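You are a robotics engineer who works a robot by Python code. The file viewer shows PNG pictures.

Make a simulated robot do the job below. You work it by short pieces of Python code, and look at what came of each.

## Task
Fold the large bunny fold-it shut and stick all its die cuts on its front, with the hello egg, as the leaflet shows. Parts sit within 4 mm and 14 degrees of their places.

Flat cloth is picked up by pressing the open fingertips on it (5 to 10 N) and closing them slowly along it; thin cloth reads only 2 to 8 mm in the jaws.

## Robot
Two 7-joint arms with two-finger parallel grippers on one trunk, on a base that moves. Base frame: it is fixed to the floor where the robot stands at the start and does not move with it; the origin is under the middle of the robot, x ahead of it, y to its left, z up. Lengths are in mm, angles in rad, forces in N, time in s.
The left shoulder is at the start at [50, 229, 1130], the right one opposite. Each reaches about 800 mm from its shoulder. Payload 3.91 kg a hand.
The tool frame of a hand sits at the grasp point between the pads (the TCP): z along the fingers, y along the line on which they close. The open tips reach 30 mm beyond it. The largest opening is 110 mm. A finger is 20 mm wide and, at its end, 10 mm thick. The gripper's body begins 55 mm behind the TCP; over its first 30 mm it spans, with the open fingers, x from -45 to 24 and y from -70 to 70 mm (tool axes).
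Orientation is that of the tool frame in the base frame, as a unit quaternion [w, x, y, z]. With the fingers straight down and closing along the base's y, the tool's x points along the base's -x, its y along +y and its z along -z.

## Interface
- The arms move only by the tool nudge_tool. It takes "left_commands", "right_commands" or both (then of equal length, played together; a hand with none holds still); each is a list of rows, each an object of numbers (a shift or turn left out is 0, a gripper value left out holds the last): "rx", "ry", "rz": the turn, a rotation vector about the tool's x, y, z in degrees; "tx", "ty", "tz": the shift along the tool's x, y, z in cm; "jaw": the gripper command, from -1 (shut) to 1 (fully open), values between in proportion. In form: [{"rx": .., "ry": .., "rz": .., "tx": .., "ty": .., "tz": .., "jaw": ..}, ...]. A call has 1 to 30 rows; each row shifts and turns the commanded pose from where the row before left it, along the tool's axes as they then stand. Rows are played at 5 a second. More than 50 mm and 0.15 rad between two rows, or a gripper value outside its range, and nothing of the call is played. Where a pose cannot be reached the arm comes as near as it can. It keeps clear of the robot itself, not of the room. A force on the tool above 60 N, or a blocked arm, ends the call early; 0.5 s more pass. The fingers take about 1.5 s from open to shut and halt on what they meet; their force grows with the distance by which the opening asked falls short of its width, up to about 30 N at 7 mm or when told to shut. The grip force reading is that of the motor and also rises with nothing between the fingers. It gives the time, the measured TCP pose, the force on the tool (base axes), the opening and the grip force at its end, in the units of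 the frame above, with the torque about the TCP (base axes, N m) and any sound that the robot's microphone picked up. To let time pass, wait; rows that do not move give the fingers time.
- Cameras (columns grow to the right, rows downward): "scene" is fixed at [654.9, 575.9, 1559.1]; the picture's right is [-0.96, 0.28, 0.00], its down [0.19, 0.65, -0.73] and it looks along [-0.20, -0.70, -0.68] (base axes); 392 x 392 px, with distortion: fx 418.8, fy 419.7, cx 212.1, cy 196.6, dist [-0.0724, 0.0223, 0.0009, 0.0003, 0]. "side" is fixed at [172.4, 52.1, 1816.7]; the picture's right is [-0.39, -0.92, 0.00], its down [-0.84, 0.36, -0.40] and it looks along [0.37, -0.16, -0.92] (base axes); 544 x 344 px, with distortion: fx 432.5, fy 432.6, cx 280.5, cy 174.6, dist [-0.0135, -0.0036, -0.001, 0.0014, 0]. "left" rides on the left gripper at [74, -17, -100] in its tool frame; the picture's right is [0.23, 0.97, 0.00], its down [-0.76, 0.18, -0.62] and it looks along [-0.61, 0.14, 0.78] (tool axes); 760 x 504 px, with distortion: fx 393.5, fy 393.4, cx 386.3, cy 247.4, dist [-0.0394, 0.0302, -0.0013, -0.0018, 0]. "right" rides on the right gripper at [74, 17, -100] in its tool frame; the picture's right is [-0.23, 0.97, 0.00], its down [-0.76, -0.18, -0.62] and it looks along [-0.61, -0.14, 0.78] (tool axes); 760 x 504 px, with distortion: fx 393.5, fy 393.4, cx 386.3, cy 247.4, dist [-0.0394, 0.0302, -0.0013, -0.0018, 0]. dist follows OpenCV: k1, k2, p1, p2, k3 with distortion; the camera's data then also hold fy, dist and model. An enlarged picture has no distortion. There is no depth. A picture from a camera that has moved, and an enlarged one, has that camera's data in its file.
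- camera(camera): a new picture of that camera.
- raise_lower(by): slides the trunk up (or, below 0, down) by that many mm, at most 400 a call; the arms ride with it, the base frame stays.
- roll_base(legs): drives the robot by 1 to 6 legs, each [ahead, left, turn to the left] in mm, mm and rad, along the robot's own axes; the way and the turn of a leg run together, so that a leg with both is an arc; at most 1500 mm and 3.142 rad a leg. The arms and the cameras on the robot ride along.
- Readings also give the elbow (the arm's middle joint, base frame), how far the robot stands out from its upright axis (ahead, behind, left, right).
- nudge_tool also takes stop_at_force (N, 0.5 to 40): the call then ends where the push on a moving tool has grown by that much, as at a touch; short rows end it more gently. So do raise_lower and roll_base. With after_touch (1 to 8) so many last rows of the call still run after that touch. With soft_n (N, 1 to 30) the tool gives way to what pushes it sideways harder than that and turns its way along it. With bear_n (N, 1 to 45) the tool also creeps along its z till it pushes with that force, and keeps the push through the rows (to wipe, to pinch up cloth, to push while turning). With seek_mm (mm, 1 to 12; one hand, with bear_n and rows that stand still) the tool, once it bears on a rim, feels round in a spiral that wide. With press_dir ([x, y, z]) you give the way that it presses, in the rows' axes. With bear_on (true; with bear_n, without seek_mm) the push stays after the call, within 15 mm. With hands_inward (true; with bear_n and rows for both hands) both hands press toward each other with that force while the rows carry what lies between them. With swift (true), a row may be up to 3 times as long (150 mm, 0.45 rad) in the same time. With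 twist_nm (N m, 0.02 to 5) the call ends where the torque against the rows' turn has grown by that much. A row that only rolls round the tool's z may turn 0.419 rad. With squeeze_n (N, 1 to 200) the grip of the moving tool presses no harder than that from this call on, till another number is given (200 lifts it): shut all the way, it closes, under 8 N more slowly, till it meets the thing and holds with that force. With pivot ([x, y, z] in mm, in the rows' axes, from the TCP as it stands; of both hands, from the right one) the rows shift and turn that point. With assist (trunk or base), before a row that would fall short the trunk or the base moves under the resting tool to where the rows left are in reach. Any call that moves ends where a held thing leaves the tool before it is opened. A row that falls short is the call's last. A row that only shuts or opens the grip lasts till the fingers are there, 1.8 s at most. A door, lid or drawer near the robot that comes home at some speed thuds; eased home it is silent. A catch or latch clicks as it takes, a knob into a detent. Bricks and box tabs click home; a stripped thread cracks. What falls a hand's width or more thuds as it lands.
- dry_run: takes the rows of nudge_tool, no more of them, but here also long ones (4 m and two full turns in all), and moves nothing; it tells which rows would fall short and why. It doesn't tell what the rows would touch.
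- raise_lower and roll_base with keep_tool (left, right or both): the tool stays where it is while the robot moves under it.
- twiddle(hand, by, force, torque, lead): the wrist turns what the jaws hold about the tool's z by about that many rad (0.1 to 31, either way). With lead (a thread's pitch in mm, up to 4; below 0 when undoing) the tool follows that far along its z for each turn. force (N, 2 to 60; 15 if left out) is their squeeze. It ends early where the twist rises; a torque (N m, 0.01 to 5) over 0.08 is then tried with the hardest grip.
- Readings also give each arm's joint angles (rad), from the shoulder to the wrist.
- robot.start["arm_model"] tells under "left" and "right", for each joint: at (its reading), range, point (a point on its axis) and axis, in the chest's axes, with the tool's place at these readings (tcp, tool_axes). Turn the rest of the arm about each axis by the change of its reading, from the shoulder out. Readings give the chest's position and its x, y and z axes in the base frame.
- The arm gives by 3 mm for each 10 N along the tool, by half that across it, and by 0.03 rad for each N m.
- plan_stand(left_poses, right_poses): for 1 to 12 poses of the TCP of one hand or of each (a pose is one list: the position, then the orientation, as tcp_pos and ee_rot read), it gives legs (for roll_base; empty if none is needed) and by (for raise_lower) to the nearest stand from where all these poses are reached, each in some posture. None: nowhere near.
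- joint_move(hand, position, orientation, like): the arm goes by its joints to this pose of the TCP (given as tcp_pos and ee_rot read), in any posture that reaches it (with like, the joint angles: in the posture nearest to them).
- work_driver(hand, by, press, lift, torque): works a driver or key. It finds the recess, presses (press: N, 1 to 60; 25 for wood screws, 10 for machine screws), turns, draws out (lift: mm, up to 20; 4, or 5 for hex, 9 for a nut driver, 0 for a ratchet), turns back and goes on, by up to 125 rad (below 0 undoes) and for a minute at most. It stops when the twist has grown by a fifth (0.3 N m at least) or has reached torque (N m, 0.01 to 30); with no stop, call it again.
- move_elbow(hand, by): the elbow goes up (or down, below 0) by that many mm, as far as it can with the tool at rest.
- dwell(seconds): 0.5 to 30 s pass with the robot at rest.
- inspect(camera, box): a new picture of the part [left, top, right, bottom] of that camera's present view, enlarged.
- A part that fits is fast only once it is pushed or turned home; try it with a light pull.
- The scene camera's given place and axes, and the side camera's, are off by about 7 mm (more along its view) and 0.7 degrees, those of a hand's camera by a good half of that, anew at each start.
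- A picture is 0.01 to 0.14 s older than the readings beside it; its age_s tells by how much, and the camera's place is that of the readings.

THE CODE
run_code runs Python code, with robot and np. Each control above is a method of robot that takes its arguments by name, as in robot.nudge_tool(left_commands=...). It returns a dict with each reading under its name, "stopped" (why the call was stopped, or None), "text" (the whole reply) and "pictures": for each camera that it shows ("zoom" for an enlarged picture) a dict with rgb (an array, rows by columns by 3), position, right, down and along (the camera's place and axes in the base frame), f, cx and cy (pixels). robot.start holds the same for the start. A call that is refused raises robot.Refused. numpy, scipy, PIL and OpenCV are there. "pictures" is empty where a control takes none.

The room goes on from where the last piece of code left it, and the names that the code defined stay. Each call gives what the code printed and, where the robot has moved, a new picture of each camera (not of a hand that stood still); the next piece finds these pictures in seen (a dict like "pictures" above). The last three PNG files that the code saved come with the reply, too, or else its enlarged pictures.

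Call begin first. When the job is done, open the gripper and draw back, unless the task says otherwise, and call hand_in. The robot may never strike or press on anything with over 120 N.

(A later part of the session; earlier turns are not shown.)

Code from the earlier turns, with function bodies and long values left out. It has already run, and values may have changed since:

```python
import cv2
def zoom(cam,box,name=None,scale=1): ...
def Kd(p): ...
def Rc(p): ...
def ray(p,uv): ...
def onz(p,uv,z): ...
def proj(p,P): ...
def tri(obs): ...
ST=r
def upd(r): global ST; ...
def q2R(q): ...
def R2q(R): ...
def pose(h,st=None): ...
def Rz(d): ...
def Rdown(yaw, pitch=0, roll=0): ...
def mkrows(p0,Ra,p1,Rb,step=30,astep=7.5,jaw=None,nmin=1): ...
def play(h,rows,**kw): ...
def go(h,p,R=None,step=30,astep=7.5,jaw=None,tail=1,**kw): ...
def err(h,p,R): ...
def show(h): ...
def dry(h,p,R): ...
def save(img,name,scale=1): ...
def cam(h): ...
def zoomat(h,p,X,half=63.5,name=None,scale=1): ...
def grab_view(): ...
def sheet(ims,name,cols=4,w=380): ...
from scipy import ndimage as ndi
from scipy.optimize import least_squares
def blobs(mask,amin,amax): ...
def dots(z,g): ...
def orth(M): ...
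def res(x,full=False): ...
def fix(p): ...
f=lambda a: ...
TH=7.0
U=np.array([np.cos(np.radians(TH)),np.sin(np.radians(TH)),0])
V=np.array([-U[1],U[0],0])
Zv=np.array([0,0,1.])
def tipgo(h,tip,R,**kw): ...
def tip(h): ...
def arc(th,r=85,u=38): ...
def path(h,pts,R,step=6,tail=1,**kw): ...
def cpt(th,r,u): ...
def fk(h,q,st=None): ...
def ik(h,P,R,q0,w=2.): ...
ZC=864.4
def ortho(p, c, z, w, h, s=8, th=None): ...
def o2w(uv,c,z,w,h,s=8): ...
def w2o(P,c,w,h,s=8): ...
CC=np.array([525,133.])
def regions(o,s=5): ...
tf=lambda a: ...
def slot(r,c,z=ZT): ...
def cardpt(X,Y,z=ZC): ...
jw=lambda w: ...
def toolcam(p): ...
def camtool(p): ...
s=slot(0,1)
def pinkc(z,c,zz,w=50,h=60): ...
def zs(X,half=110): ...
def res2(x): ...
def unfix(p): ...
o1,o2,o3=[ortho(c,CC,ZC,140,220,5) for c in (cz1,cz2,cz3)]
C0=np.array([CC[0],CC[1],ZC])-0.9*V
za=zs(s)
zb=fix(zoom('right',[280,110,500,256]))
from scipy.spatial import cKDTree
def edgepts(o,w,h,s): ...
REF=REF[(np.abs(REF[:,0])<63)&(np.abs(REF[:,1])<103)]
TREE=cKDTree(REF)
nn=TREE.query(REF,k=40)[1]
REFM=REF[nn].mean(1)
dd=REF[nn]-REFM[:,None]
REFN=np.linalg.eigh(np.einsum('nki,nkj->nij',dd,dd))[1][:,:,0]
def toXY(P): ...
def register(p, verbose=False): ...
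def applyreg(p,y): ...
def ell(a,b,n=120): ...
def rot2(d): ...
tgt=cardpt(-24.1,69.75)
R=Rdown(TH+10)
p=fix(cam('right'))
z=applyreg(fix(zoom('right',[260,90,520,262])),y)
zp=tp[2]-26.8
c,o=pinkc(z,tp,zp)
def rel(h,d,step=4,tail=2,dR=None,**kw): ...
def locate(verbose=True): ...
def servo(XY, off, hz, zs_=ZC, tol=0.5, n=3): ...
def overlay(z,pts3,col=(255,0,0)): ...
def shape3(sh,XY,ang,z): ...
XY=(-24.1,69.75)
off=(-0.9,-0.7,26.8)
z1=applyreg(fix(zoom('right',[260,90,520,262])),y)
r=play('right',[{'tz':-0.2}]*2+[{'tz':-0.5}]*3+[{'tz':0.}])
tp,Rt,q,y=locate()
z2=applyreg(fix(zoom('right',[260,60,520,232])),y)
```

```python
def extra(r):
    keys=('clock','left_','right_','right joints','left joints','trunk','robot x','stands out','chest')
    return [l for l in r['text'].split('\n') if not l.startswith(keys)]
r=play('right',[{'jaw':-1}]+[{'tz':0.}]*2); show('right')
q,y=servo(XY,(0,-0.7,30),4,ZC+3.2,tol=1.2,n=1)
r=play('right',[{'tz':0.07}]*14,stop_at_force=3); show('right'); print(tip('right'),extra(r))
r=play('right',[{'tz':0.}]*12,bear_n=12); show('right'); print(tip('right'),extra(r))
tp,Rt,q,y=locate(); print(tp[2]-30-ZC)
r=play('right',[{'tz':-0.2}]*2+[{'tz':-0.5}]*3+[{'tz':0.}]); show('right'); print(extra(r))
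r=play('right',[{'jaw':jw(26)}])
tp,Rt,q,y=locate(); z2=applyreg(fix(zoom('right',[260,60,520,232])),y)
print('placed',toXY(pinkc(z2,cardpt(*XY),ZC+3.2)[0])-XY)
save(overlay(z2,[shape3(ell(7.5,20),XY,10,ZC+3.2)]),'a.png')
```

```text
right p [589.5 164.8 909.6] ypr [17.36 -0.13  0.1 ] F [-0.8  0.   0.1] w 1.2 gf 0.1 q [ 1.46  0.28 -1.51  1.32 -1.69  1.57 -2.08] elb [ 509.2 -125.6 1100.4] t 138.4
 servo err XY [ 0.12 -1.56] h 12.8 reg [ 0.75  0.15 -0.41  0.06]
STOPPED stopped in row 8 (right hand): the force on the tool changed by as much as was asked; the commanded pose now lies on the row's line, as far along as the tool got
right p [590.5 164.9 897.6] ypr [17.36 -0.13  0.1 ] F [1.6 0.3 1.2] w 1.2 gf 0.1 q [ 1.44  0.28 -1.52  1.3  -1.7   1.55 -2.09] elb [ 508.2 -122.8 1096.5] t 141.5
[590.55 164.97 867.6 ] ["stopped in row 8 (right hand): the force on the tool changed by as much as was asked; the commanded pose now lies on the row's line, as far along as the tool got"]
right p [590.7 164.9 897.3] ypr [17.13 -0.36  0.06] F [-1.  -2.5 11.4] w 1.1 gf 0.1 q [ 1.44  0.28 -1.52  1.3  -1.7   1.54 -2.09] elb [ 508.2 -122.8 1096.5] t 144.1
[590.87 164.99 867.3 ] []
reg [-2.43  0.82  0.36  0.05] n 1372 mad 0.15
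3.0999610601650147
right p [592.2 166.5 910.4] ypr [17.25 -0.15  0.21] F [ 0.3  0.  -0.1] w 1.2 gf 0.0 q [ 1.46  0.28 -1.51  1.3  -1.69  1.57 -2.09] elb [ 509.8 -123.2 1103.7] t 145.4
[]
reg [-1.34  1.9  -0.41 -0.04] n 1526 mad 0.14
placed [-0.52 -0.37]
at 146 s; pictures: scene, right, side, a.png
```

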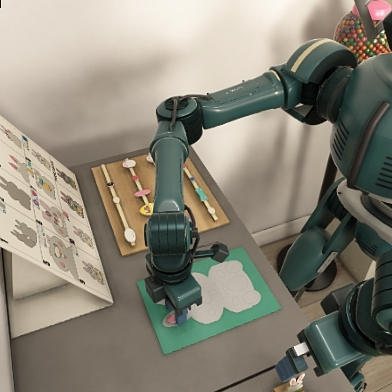

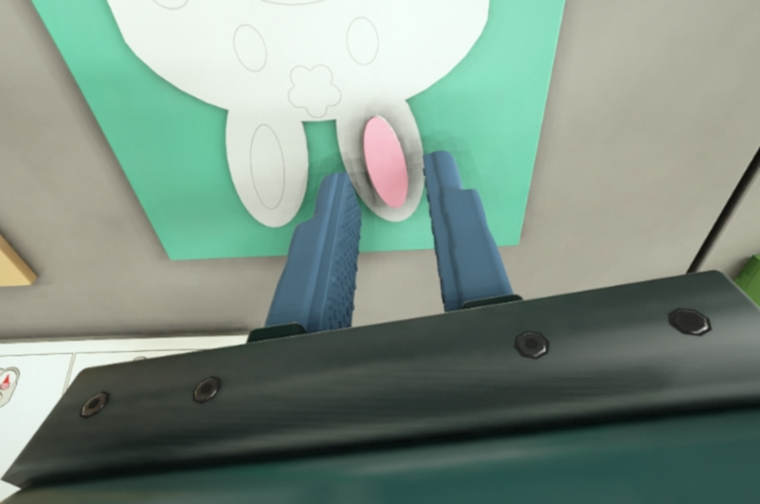

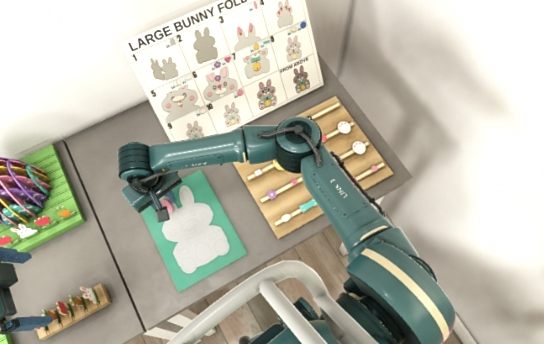

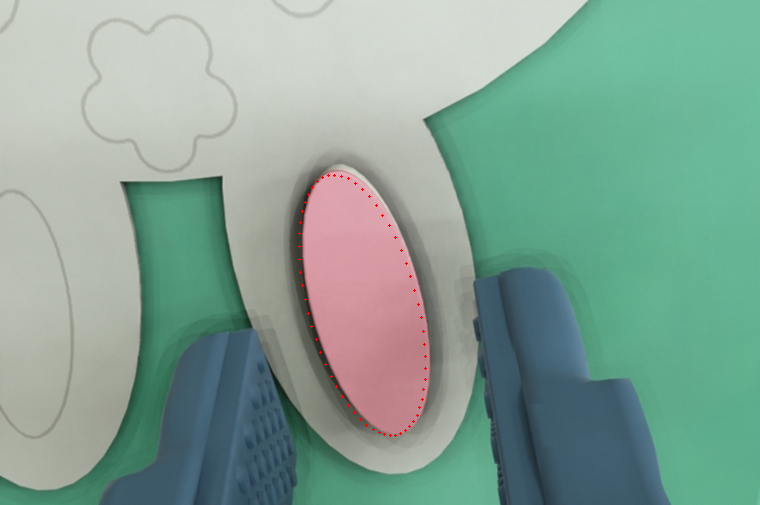

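```python
q,y=servo((XY[0]-0.5,XY[1]-0.4),(0,-0.7,30),5,tol=0.8,n=2)
r=play('right',[{'tz':0.07}]*14,stop_at_force=2.5); print(tip('right'))
r=play('right',[{'tz':-0.08},{'jaw':-1},{'tz':0.},{'tz':0.}],squeeze_n=3); show('right')
za=zoom('right',[240,60,520,246]); sa=zoom('scene',[140,270,220,350])
r=play('right',[{'tz':-0.08}]*6+[{'tz':0.}]*3,stop_at_force=4); show('right'); print(extra(r),ST.get('right_mean force'))
zb=zoom('right',[240,60,520,246]); sb=zoom('scene',[140,270,220,350])
sheet([za['rgb'],zb['rgb']],'a.png',2,700); sheet([sa['rgb'],sb['rgb']],'b.png',2,500)
```

```text
servo err XY [-1.28  1.93] h 15.7 reg [-1.27  1.87 -0.36 -0.02]
 servo err XY [ 0.75 -1.06] h 5.4 reg [-0.52  1.04 -0.31 -0.1 ]
STOPPED stopped in row 11 (right hand): the force on the tool changed by as much as was asked; the commanded pose now lies on the row's line, as far along as the tool got
[590.31 164.28 864.3 ]
right p [590.1 164.3 894.4] ypr [17.25 -0.15  0.21] F [ 0.2  0.7 -1. ] w 14.4 gf 3.8 q [ 1.43  0.28 -1.52  1.31 -1.7   1.54 -2.09] elb [ 508.5 -125.7 1096.3] t 152.3
right p [590.  165.3 899.4] ypr [17.25 -0.24  0.08] F [ 0.3  0.2 -0.3] w 14.4 gf 3.8 q [ 1.44  0.28 -1.52  1.31 -1.7   1.55 -2.08] elb [ 507.1 -125.7 1097. ] t 154.3
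[] [0.2, -0.11, -0.16]
at 154 s; pictures: scene, right, side, a.png, b.png
```

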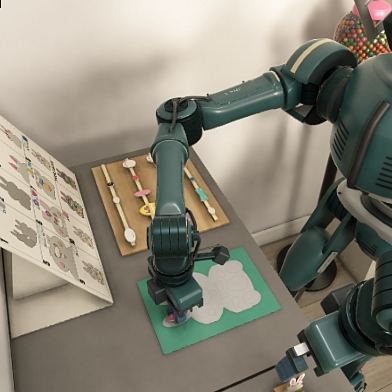

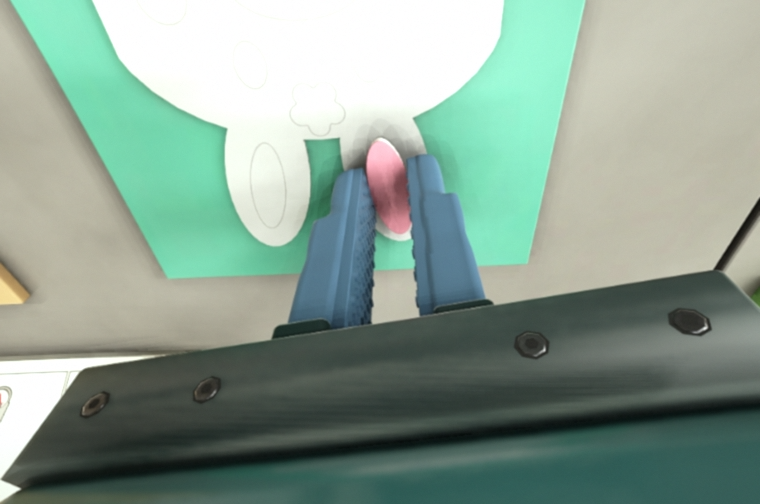

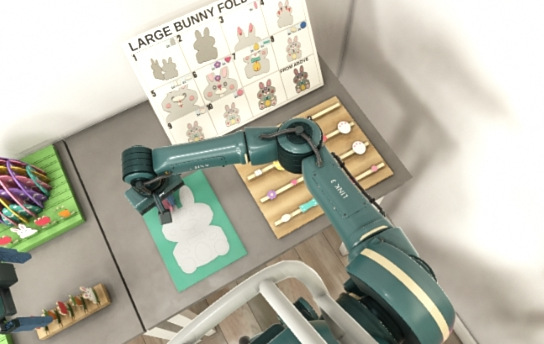

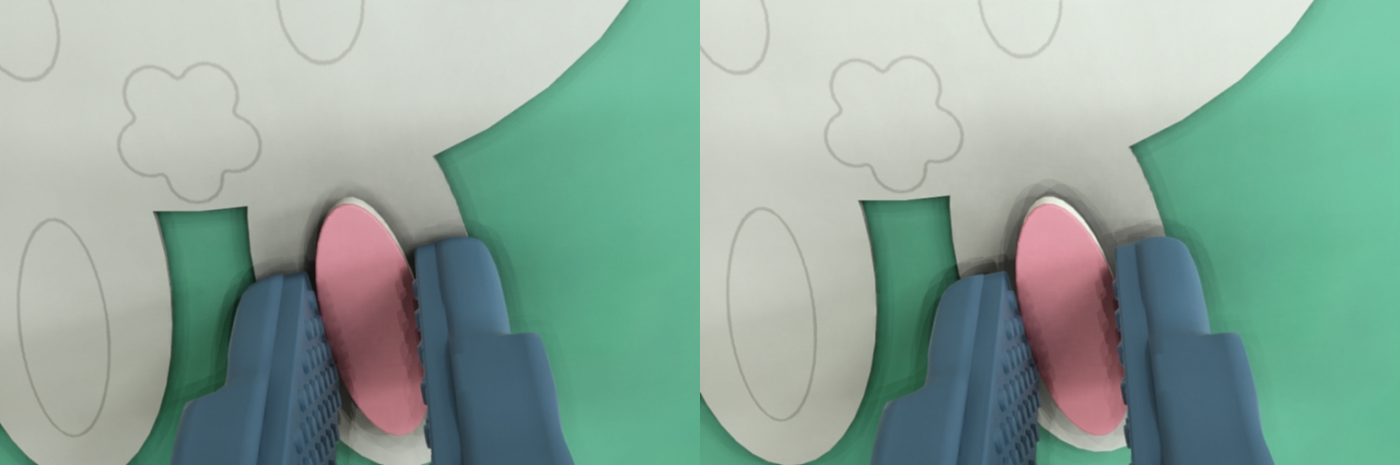

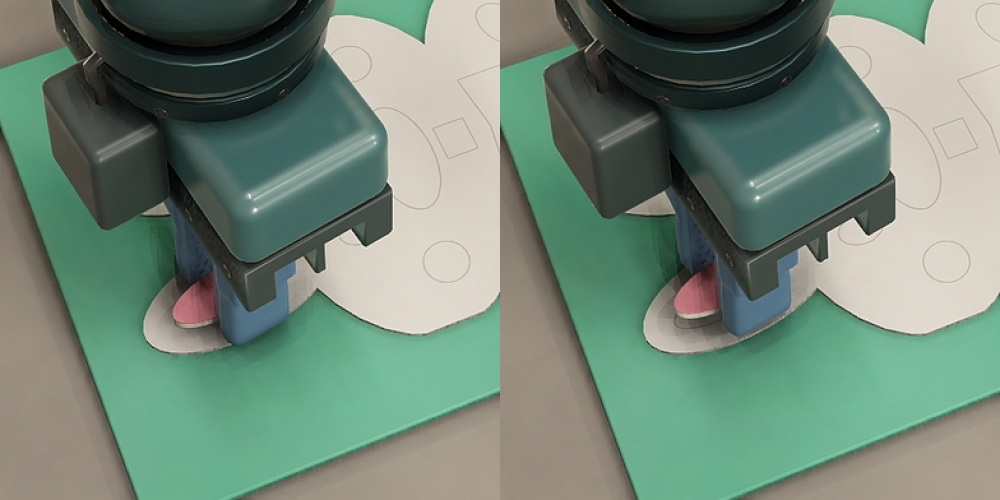

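```python
def mf(sec=1.0):
    r=upd(robot.dwell(seconds=sec)); return np.array(r.get('right_mean force',r['right_force']))
r=play('right',[{'jaw':-1},{'tz':0.},{'tz':0.}],squeeze_n=15); show('right')
tp,Rt,q,y=locate(); z=applyreg(fix(zoom('right',[260,90,520,262])),y); c,o=pinkc(z,tp,tp[2]-26.8); off=Rt.T@(c-tp); off[1]=-0.7; print(off)
q,y=servo(XY,off,3.5,n=2)
r=play('right',[{'tz':0.07}]*14,stop_at_force=3); print(tip('right'),extra(r))
r=play('right',[{'tz':0.}]*12,bear_n=12); show('right'); print(tip('right'),extra(r))
for i in range(14):
    r=play('right',[{'tz':-0.04}]+[{'tz':0.}]*5); tp,Rt,q,y=locate(False)
    print(i,np.array(r['right_mean force']),'h',round(tp[2]-30-ZC,2),r['right_tcp_pos'],extra(r))
    if r['right_mean force'][2]<-1.5 or tp[2]-30-ZC>3.5: break
sb=zoom('scene',[140,270,220,350],'a.png',1.5)
```

```text
right p [590.  165.2 899.4] ypr [17.25 -0.24  0.08] F [0.3 0.1 0.1] w 13.9 gf 13.6 q [ 1.44  0.28 -1.52  1.31 -1.7   1.55 -2.08] elb [ 507.1 -125.7 1097. ] t 155.0
reg [ 0.02  0.13  0.74 -0.08] n 1348 mad 0.15
[-0.08 -0.7  26.8 ]
 servo err XY [ 0.24 -1.35] h 5.2 reg [-0.02  0.13  0.75 -0.09]
 servo err XY [-0.43  0.86] h 4.2 reg [ 0.25  1.49 -0.52  0.02]
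STOPPED stopped in row 8 (right hand): the force on the tool changed by as much as was asked; the commanded pose now lies on the row's line, as far along as the tool got
[590.11 163.68 863.8 ] ["stopped in row 8 (right hand): the force on the tool changed by as much as was asked; the commanded pose now lies on the row's line, as far along as the tool got"]
right p [590.1 163.6 893.6] ypr [17.25 -0.15  0.21] F [-3.8 -1.7 11.5] w 13.9 gf 13.9 q [ 1.43  0.28 -1.52  1.3  -1.7   1.54 -2.09] elb [ 506.5 -123.4 1093. ] t 161.1
[590.14 163.73 863.6 ] []
0 [-1.   -1.38 10.78] h -0.49 [590.0, 163.6, 893.6] []
1 [-0.89 -1.25 10.93] h -0.48 [590.0, 163.6, 893.6] []
2 [-2.75 -0.85  9.23] h -0.45 [590.1, 163.6, 893.6] []
3 [-2.47 -0.87  7.33] h -0.38 [590.1, 163.6, 893.6] []
4 [-2.77 -0.97  7.43] h -0.51 [590.1, 163.6, 893.6] []
5 [-0.53 -0.95  7.25] h -0.38 [590.0, 163.6, 893.6] []
6 [-0.69 -0.72  5.86] h -0.37 [590.1, 163.6, 893.7] []
7 [-0.4  -0.78  5.84] h -0.36 [590.1, 163.6, 893.7] []
8 [-0.65 -0.58  5.6 ] h -0.37 [590.1, 163.7, 893.7] []
9 [-0.52 -0.37  3.69] h -0.38 [590.1, 163.7, 893.7] []
10 [-0.43 -0.19  3.6 ] h -0.35 [590.1, 163.7, 893.7] []
11 [-0.29 -0.45  3.93] h -0.37 [590.1, 163.7, 893.7] []
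12 [-0.13 -0.09  3.93] h -0.39 [590.1, 163.7, 893.7] []
13 [-1.75  0.41  2.44] h -0.36 [590.5, 163.6, 893.7] []
at 179 s; pictures: scene, right, side, a.png
```

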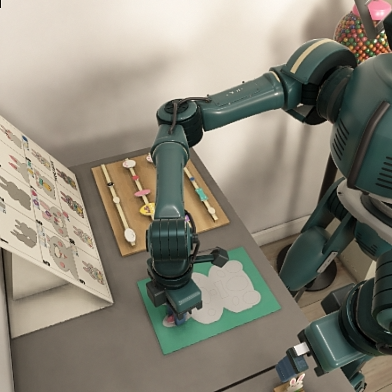

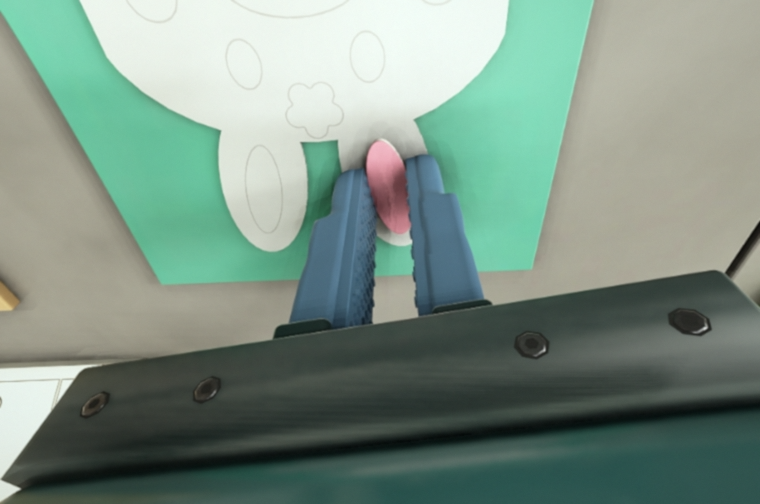

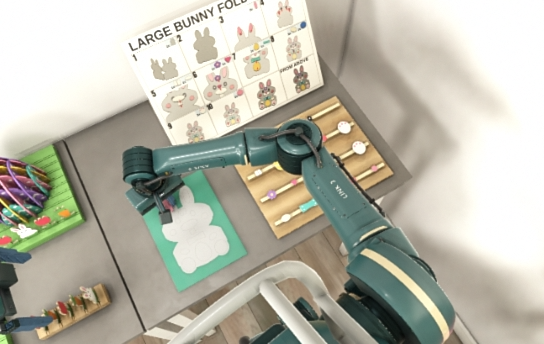

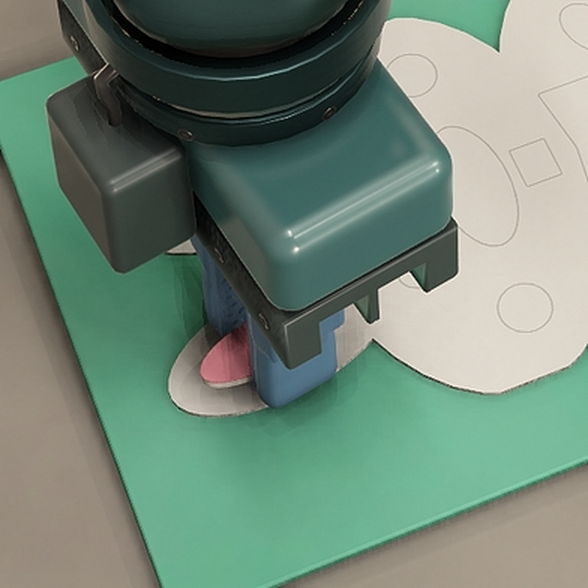

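```python
for i in range(16):
    r=play('right',[{'tz':-0.04}]+[{'tz':0.}]*4); tp,Rt,q,y=locate(False)
    print(i,np.array(r['right_mean force']),'h',round(tp[2]-30-ZC,2),r['right_tcp_pos'],extra(r))
    if r['right_mean force'][2]<-1.2 or r['right_tcp_pos'][2]>897: break
sb=zoom('scene',[140,270,220,350],'a.png',1.5)
```

```text
0 [0.36 2.13 2.5 ] h -0.27 [590.3, 163.1, 893.8] []
1 [0.33 1.46 1.29] h -0.34 [591.9, 164.5, 894.1] []
2 [ 0.09 -0.12  0.25] h -0.29 [591.9, 164.7, 894.2] []
3 [0.18 0.1  0.35] h -0.31 [591.9, 164.7, 894.1] []
4 [-0.21 -0.01  0.16] h 0.83 [591.4, 163.3, 894.8] []
5 [ 0.16 -0.03  0.16] h 1.91 [591.8, 164.2, 897.0] []
6 [ 0.08  0.16 -0.31] h 1.88 [591.8, 164.2, 896.9] []
7 [ 0.06 -0.1  -0.03] h 2.79 [592.2, 164.5, 898.1] []
at 188 s; pictures: scene, right, side, a.png
```

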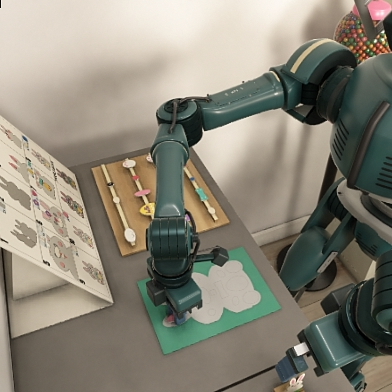

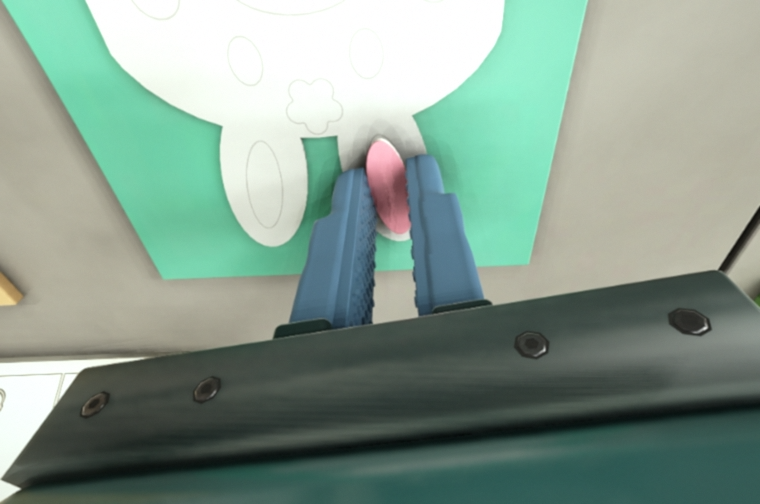

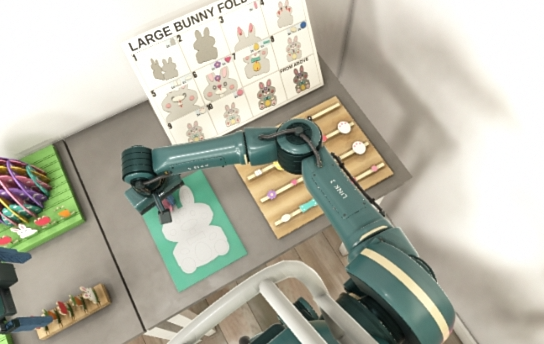

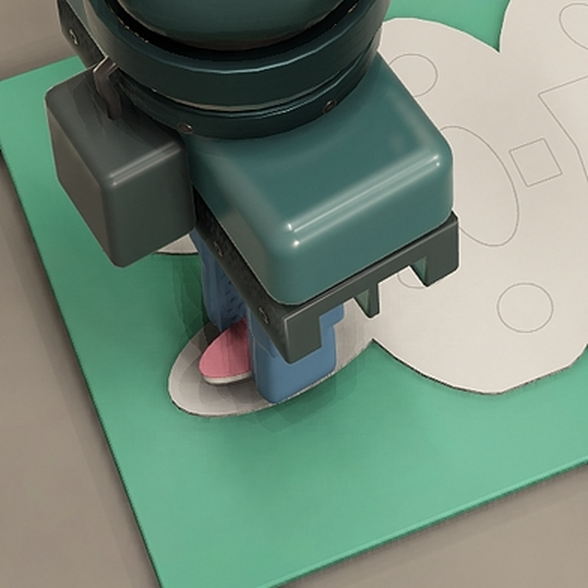

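```python
def touch(f=3,n=16,st=0.07):
    r=robot.nudge_tool(right_commands=[{'tz':st}]*n,stop_at_force=f); upd(r)
    if not r['stopped']: print('NO TOUCH')
    return r
def partpos(XY,zz,fn=None):
    tp,Rt,q,y=locate(False); z=applyreg(fix(zoomat('right',q,cardpt(*XY,zz),130)),y)
    return toXY((fn or pinkc)(z,cardpt(*XY),zz)[0])-XY,z,tp
q,y=servo(XY,off,3.0,n=2)
touch(2.5); r=play('right',[{'jaw':jw(21)}]+[{'tz':0.}]*1); r=play('right',[{'tz':-0.2}]*2+[{'tz':-0.4}]*2+[{'tz':0.}])
print('placed',partpos(XY,ZC+3.2)[0])
r=play('right',[{'jaw':-1}]+[{'tz':0.}]*2,squeeze_n=8)
q,y=servo(XY,(0,-0.7,30),4,ZC+3.2,tol=1.2,n=1)
touch(); r=play('right',[{'tz':0.}]*15,bear_n=12); show('right'); print(extra(r))
r=play('right',[{'tz':-0.3}]*5+[{'tz':0.}]); 
# beside the ear, on its hinge side... stand to its right
play('right',[{'ty':-0.7}]*3+[{'tz':0.}]*2); d,z,tp=partpos(XY,ZC+3.2); print('pressed',d,toXY(tp)-XY,tp[2]-30-ZC)
rel('right',[0,0,ZC+1.0-(tp[2]-30)],step=2); d,z,tp=partpos(XY,ZC+3.2); print(d,toXY(tp)-XY,tp[2]-30-ZC,ST['right_force'])
save(z['rgb'],'a.png')
```

```text
servo err XY [-0.15  0.4 ] h 2.9 reg [-0.74  1.57  0.11 -0.04]
placed [0.11 0.52]
 servo err XY [ 0.15 -0.75] h 9.2 reg [ 0.1   0.85  0.05 -0.06]
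right p [591.9 165.7 898. ] ypr [17.25 -0.41  0.4 ] F [ 0.1 -0.5 12.9] w 0.1 gf 0.1 q [ 1.44  0.28 -1.52  1.3  -1.7   1.54 -2.09] elb [ 507.6 -125.  1096.1] t 199.5
[]
pressed [-0.44  0.71] [19.09  4.44] 11.587832855262604
[-0.46  0.67] [19.39  4.76] 0.5815738736636149 [-0.6, 0.3, -0.4]
at 204 s; pictures: scene, right, side, a.png
```

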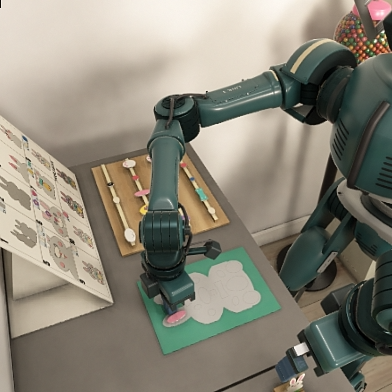

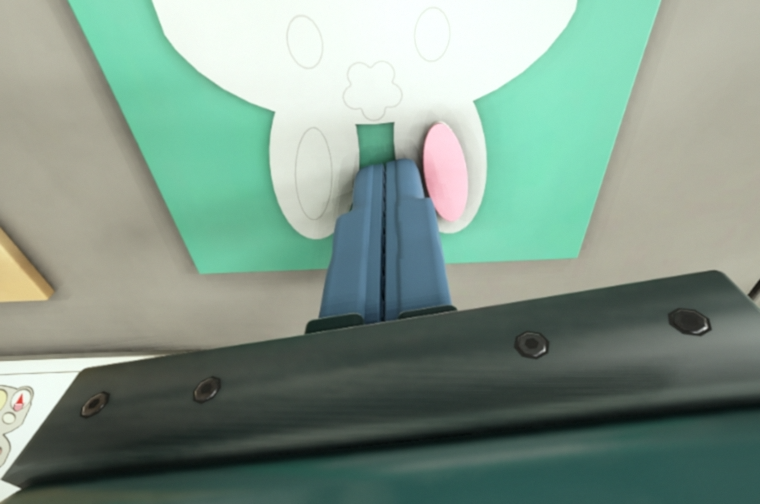

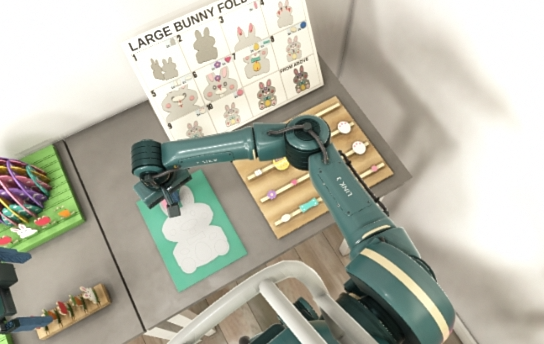

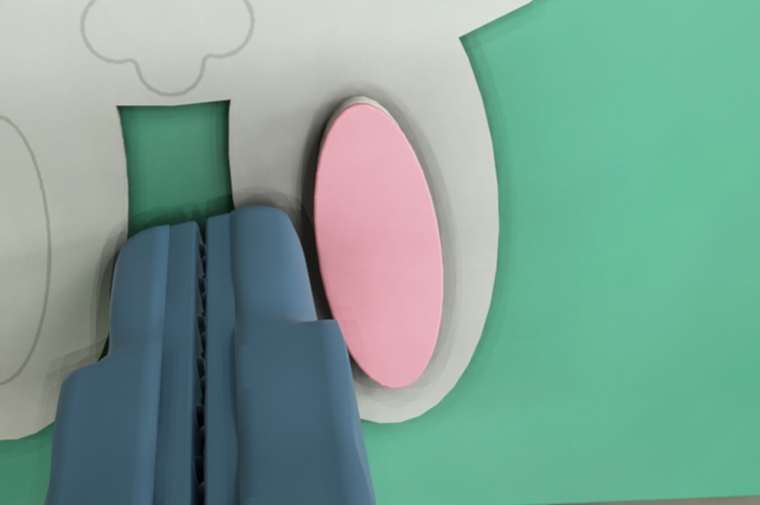

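```python
d0=d.copy()
for i in range(14):
    r=play('right',[{'ty':0.05}]+[{'tz':0.}]*4); d,z,tp=partpos(XY,ZC+3.2)
    F=np.array(r['right_mean force']); print(i,F,'part',d,'tool',toXY(tp)-XY,round(tp[2]-30-ZC,2),extra(r))
    if np.linalg.norm(F[:2])>1.5 or np.linalg.norm(d-d0)>1.0: break
save(z['rgb'],'a.png')
```

```text
0 [ 0.05 -0.15  0.36] part [-0.47  0.61] tool [19.23  4.15] 0.87 []
1 [-0.16 -0.05  0.07] part [-0.49  0.63] tool [19.18  3.94] 0.8 []
2 [-0.02  0.31 -0.01] part [-0.5   0.61] tool [19.14  3.93] 0.81 []
3 [-0.03 -0.07  0.14] part [-0.63  0.46] tool [18.69  2.96] 0.77 []
4 [ 0.06 -0.07  0.29] part [-0.83 -0.03] tool [17.13  2.99] 0.38 []
5 [-0.06 -0.14  0.14] part [-0.79  0.01] tool [17.24  3.04] 0.36 []
6 [-0.22 -0.29  0.01] part [-1.51 -0.19] tool [16.14  3.43] 0.27 []
at 212 s; pictures: scene, right, side, a.png
```

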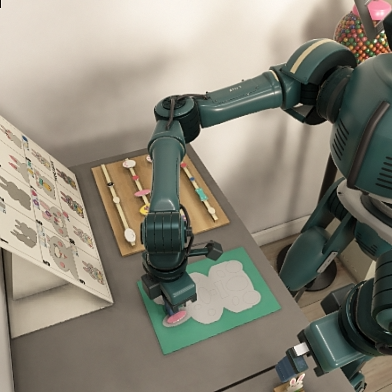

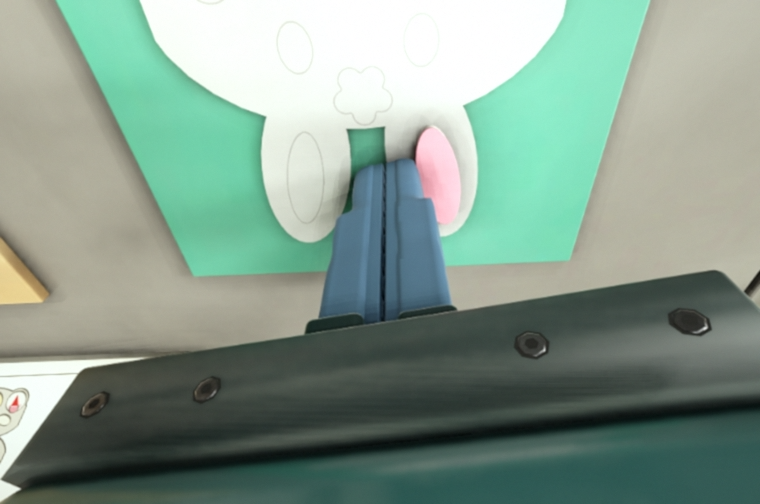

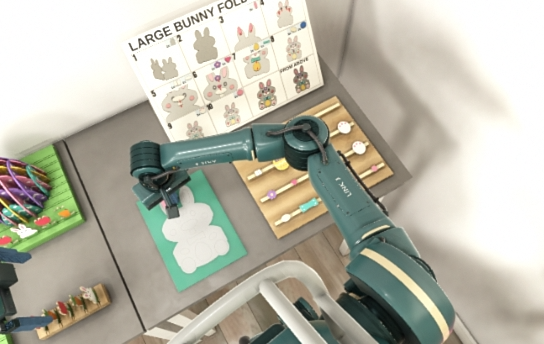

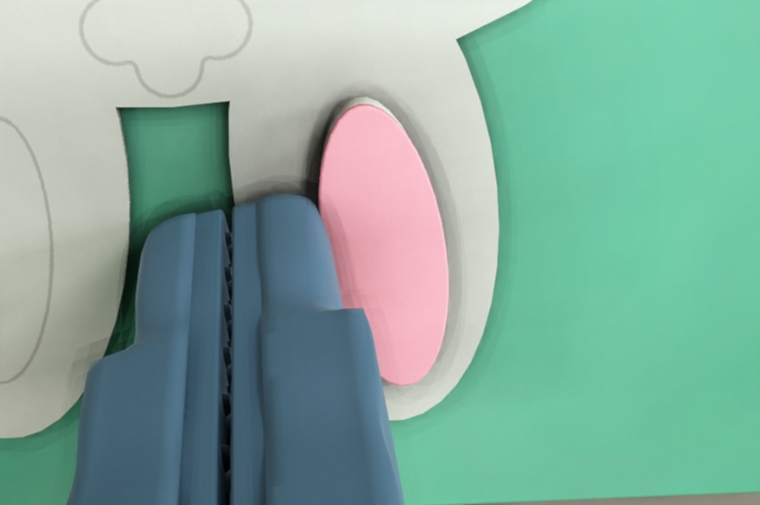

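```python
def press(XY,zs_,f,n=12,dxy=(0,0)):
    q,y=servo((XY[0]+dxy[0],XY[1]+dxy[1]),(0,-0.7,30),4,zs_,tol=1.2,n=2)
    touch(); r=play('right',[{'tz':0.}]*n,bear_n=f); print('press',r['right_mean force'],r['right_force'],tip('right'),extra(r))
    r=play('right',[{'tz':-0.2}]*int(f*0.3+1)+[{'tz':-0.4}]*2+[{'tz':0.}]); print(' lifted',tip('right'),r['right_force'],extra(r))
play('right',[{'ty':-0.2},{'tz':-0.5},{'tz':-0.5},{'tz':0.}])
press(XY,ZC+3.2,25,15,dxy=(-1,0.5))
play('right',[{'ty':0.7}]*3+[{'tz':0.}]*2); d,z,tp=partpos(XY,ZC+3.2); print('pressed',d,toXY(tp)-XY,tp[2]-30-ZC)
rel('right',[0,0,ZC+1.0-(tp[2]-30)],step=2); d,z,tp=partpos(XY,ZC+3.2); print(d,toXY(tp)-XY,tp[2]-30-ZC,ST['right_force'])
save(z['rgb'],'a.png')
```

```text
servo err XY [19.46  4.01] h 6.5 reg [-1.77  1.41  0.41 -0.05]
 servo err XY [0.48 0.16] h 5.9 reg [-0.01  0.81 -0.31 -0.15]
press [-1.77, -4.15, 22.67] [-0.4, -1.8, 23.9] [591.16 165.58 867.  ] []
 lifted [591.44 165.53 877.5 ] [0.1, 0.8, 0.4] []
pressed [ 0.38 -2.33] [-21.91  -4.09] 14.075793397660618
[ 0.76 -4.34] [-21.32  -3.13] 0.5050279698793929 [0.1, -0.5, 0.0]
at 226 s; pictures: scene, right, side, a.png
```

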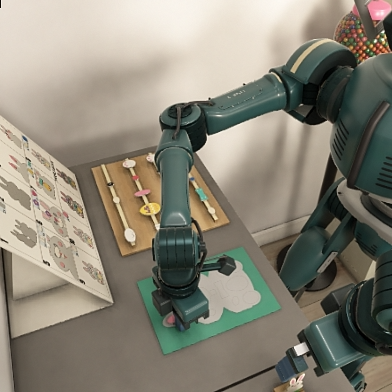

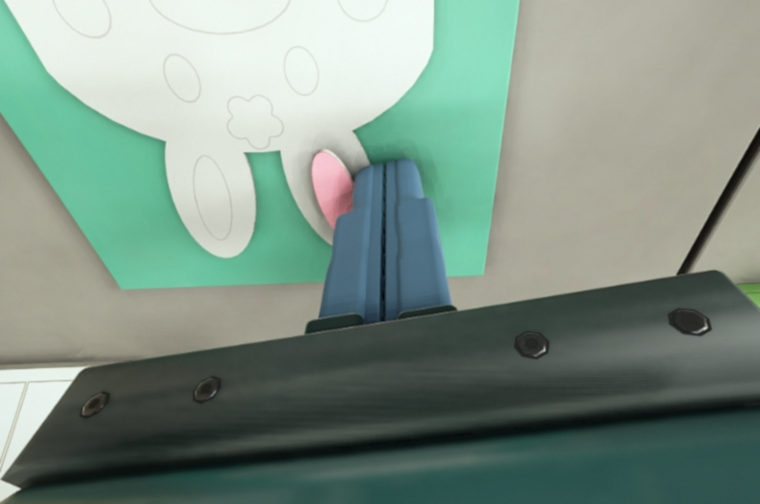

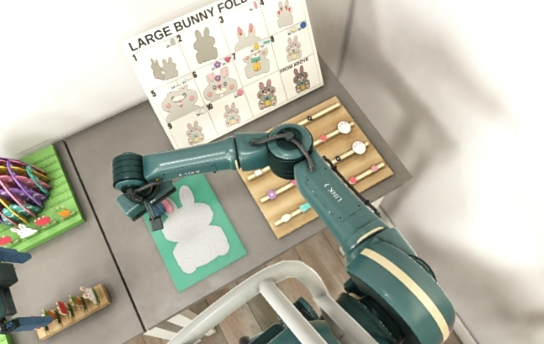

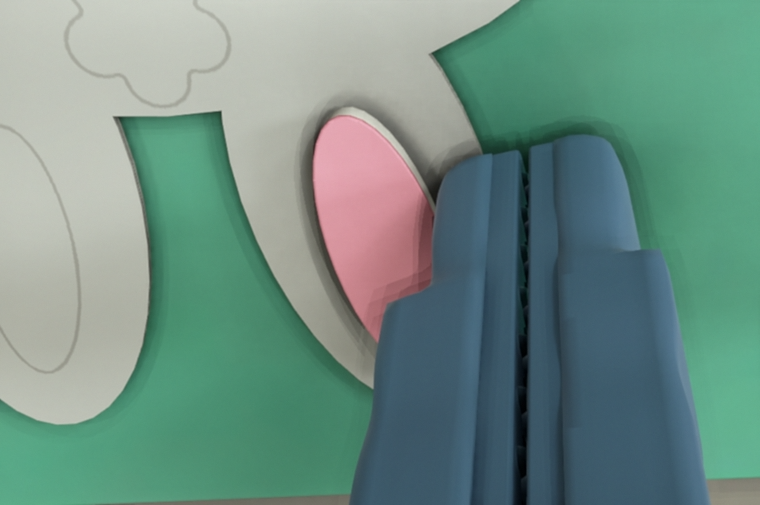

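```python
def densify(sh,ds=0.1):
    s=np.vstack([sh,sh[:1]]); L=np.r_[0,np.cumsum(np.linalg.norm(np.diff(s,axis=0),axis=1))]; t=np.arange(0,L[-1],ds)
    return np.c_[np.interp(t,L,s[:,0]),np.interp(t,L,s[:,1])]
def fingermask(im):
    r,g,b=[im[...,i].astype(float)+1 for i in range(3)]
    return ((b-r)/(b+r)>0.12)&(b>=g*1.02)&((b-r)/(b+r)<0.42)|(im.max(2)<6)
MASK={'pink':lambda r,g,b:((r-g)/(r+g)>0.07)&(b>g-10)}
def fitshape(z,c,zz,sh,ang0,kind,w=60,h=64,ret=False,freeang=True):
    s=8; o=ortho(z,c,zz,w,h,s); im=cv2.GaussianBlur(o,(0,0),1); r,g,b=[im[...,i].astype(float)+1 for i in range(3)]
    m=MASK[kind](r,g,b); m=cv2.morphologyEx(m.astype(np.uint8),cv2.MORPH_OPEN,np.ones((5,5)))
    n,lab,st,ce=cv2.connectedComponentsWithStats(m); 
    sc=[st[i,4]/(1+(np.linalg.norm(ce[i]-np.array([w,h])*s/2)/s/6)**2) for i in range(1,n)]; i=1+int(np.argmax(sc))
    m=ndi.binary_fill_holes(lab==i); e=m&~ndi.binary_erosion(m)
    if kind!='blue': e&=~ndi.binary_dilation(ndi.binary_opening(fingermask(im)&~m,iterations=2),iterations=6)
    yy,xx=np.nonzero(e); E=np.c_[(xx+.5)/s-w/2,h/2-(yy+.5)/s]
    T=densify(sh); tr=cKDTree(T); Nn=np.roll(T,-2,0)-np.roll(T,2,0); Nn=np.c_[Nn[:,1],-Nn[:,0]]; Nn/=np.linalg.norm(Nn,axis=1)[:,None]
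    yy,xx=np.nonzero(m); y=np.array([((xx.max()+xx.min())/2+.5)/s-w/2,h/2-((yy.max()+yy.min())/2+.5)/s,ang0])
    loc=lambda y:(E-y[:2])@rot2(y[2])
    for it in range(12):
        j=tr.query(loc(y))[1]
        y=least_squares(lambda y:np.r_[((loc(y)-T[j])*Nn[j]).sum(1),(y[2]-ang0)*(0.02 if freeang else 5)],y,loss='soft_l1',f_scale=0.15).x
    rs=((loc(y)-T[j])*Nn[j]).sum(1)
    P=np.array([c[0],c[1],zz])-y[0]*V+y[1]*U
    return P,y[2],float(np.median(np.abs(rs)))
EAR=ell(7.4,19.9)
fe=lambda z,c,zz:fitshape(z,c,zz,EAR,10,'pink')
d,z,tp=partpos(XY,ZC+3.2,fe); print(d,fe(z,cardpt(*XY),ZC+3.2)); d0=d.copy()
for i in range(16):
    r=play('right',[{'ty':-0.05}]+[{'tz':0.}]*4); d,z,tp=partpos(XY,ZC+3.2,fe)
    F=np.array(r['right_mean force']); print(i,F,'part',d,'tool',toXY(tp)-XY,round(tp[2]-30-ZC,2),extra(r))
    if np.linalg.norm(F[:2])>1.5 or np.linalg.norm(d-d0)>1.0: break
save(z['rgb'],'a.png')
```

```text
[-0.42  0.13] (array([591.48, 164.96, 867.6 ]), np.float64(9.045314611768555), 0.07745507431926144)
0 [-0.09 -0.27 -0.15] part [-0.43  0.13] tool [-21.23  -3.04] 0.7 []
1 [0.03 0.02 0.19] part [-0.45  0.13] tool [-20.31  -3.5 ] 0.83 []
2 [ 0.52 -0.11 -0.1 ] part [-0.44  0.14] tool [-20.27  -3.46] -0.31 []
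3 [-0.03  0.04 -0.08] part [-0.45  0.1 ] tool [-20.3   -3.64] 0.97 []
4 [-0.07  0.1  -0.26] part [-0.42  0.1 ] tool [-19.72  -3.82] 0.49 []
5 [-0.05  0.46  0.07] part [-0.44  0.2 ] tool [-19.08  -3.31] 0.43 []
6 [-0.18 -0.01  0.2 ] part [-0.42  0.2 ] tool [-19.21  -3.41] 0.49 []
7 [ 0.27  0.73 -0.12] part [-0.43  0.13] tool [-18.59  -3.83] 0.44 []
8 [ 0.1  -0.34  0.02] part [1.51 0.55] tool [-17.16  -3.12] 0.19 []
at 236 s; pictures: scene, right, side, a.png
```

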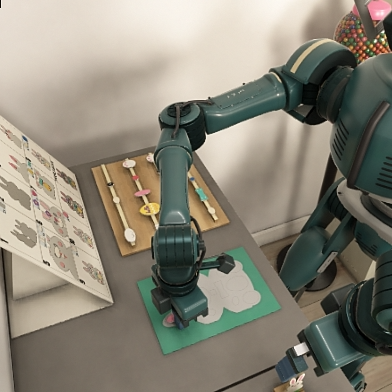

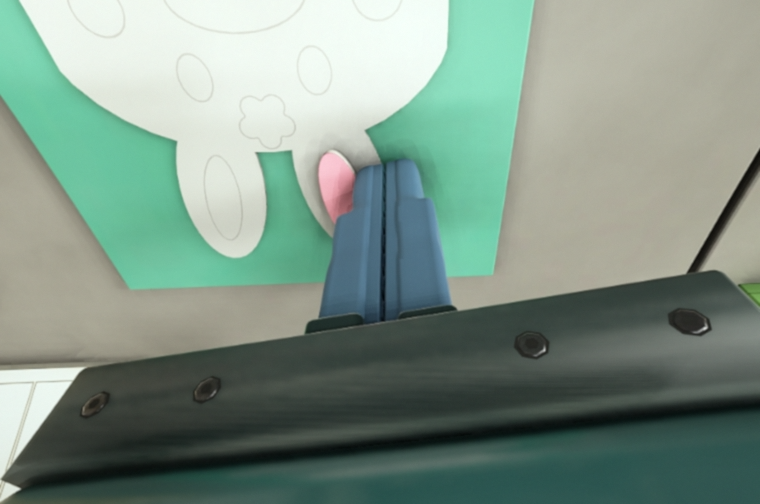

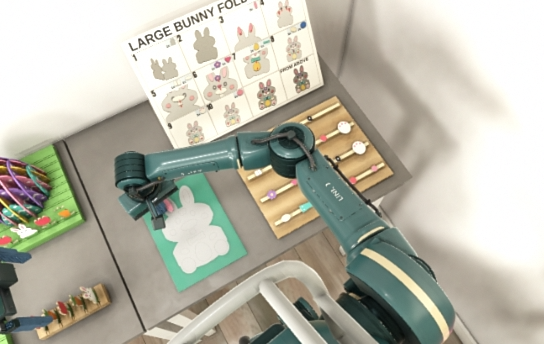

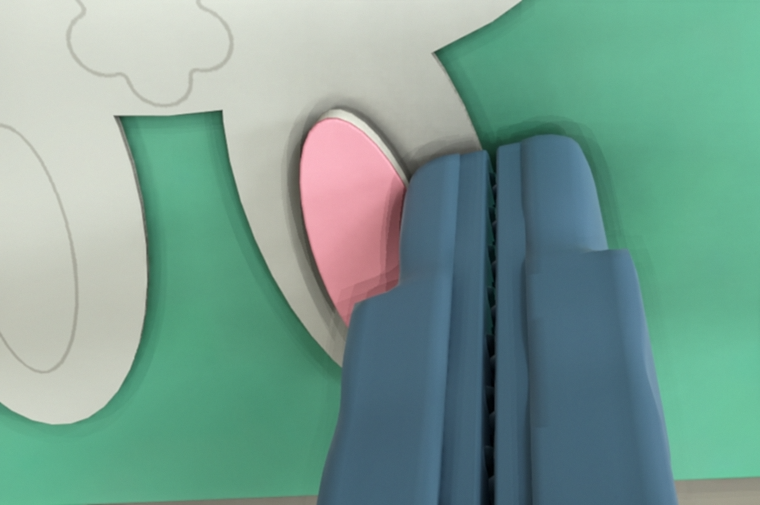

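```python
def view_part(XY,zz,sh,ang,kind,back=14,hz=18,name=None):
    # stand behind (beyond) the part so that it is not hidden
    p,R=pose('right'); t=cardpt(*XY,zz)-back*R[:,0]+hz*Zv
    if tip('right')[2]<zz+8: rel('right',[0,0,zz+10-tip('right')[2]],tail=0)
    tipgo('right',t,R,step=10,tail=2)
    tp,Rt,q,y=locate(False); z=applyreg(fix(zoomat('right',q,cardpt(*XY,zz),100)),y)
    P,a,mad=fitshape(z,cardpt(*XY),zz,sh,ang,kind); print('  part off',toXY(P)-XY,'ang',round(a-ang,1),'mad',round(mad,2))
    return z
play('right',[{'ty':0.2},{'tz':0.}])
z1=view_part(XY,ZC+3.2,EAR,10,'pink')
press(XY,ZC+3.2,12,12,dxy=(1.5,0.5))
z2=view_part(XY,ZC+3.2,EAR,10,'pink')
sheet([overlay(zz,[shape3(EAR,XY,10,ZC+3.2)]) for zz in (z1,z2)],'a.png',2,700)
```

```text
part off [1.04 0.5 ] ang 0.1 mad 0.25
 servo err XY [-2.51 12.45] h 17.6 reg [-0.4   0.48 -0.61  0.01]
 servo err XY [-1.48  1.52] h 5.1 reg [-1.21  1.18 -0.27  0.01]
press [-0.88, -2.13, 11.32] [-0.7, -2.4, 13.7] [591.95 162.7  868.  ] []
 lifted [591.64 162.73 877.4 ] [0.2, -0.6, 0.1] []
  part off [1.03 0.62] ang 0.5 mad 0.23
at 248 s; pictures: scene, right, side, a.png
```

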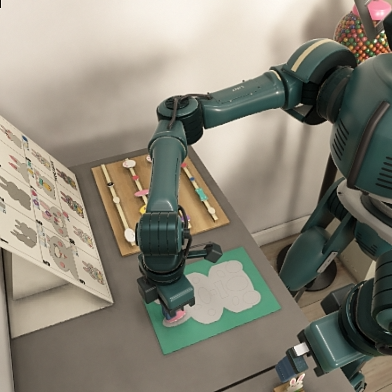

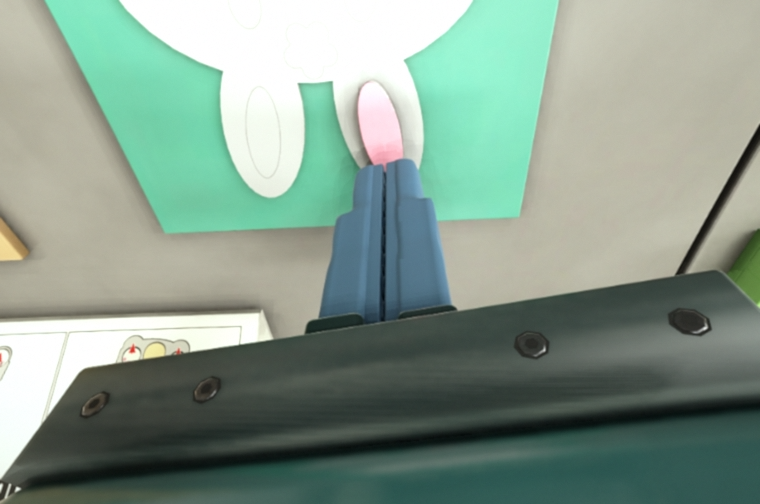

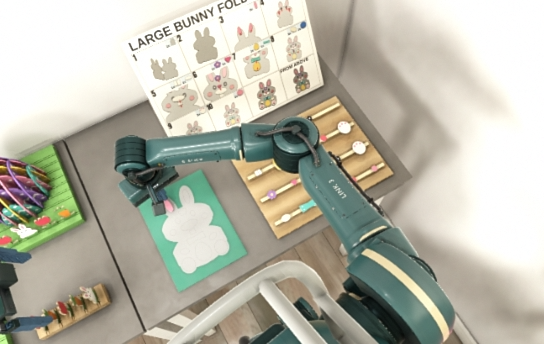

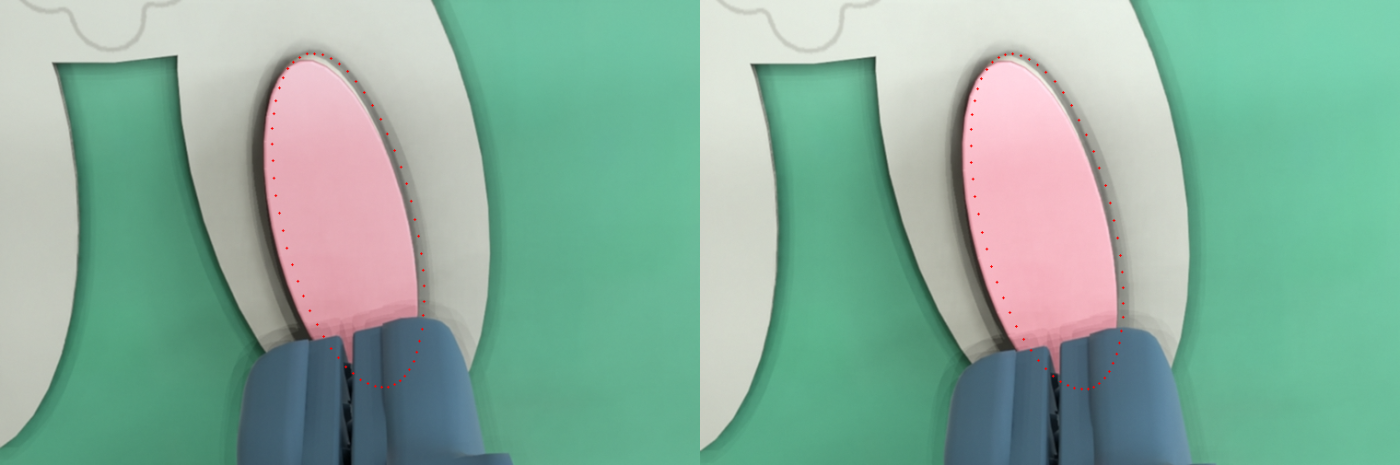

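```python
EAR=ell(7.6,20.1)
play('right',[{'jaw':jw(28)}])
q,y=servo((XY[0]-1.0,XY[1]+0.3),(0,-0.7,30),6,tol=0.6,n=3)
tp,Rt,q,y=locate(False); rel('right',[0,0,ZC+0.9-(tp[2]-30)],step=2)
d,z1,tp=partpos(XY,ZC+3.2,fe); print(d,toXY(tp)-XY,tp[2]-30-ZC,ST['right_force'])
r=play('right',[{'jaw':-1}]+[{'tz':0.}]*8,squeeze_n=1); show('right'); print(r['right_mean force'],extra(r))
d,z2,tp=partpos(XY,ZC+3.2,fe); print(d,toXY(tp)-XY,tp[2]-30-ZC)
sheet([z1['rgb'],z2['rgb']],'a.png',2,700)
```

```text
servo err XY [-0.03 12.98] h 21.3 reg [-0.    1.38  1.1  -0.14]
 servo err XY [-1.22  0.72] h 5.9 reg [ 0.48  1.4   0.68 -0.09]
 servo err XY [ 0.11 -0.54] h 5.9 reg [-0.43 -0.36  1.21 -0.12]
[0.97 1.04] [-1.38 -0.4 ] 0.7064374375886473 [0.0, -0.6, 0.2]
right p [592.4 166.  895.2] ypr [17.25 -0.23 -0.03] F [-0.1 -0.1 -0.2] w 14.4 gf 3.4 q [ 1.44  0.27 -1.53  1.29 -1.7   1.54 -2.09] elb [ 506.9 -120.5 1096.3] t 257.6
[0.43, -1.41, 0.2] []
[-1.69  0.58] [-2.24 -0.37] 0.734874036503129
at 258 s; pictures: scene, right, side, a.png
```

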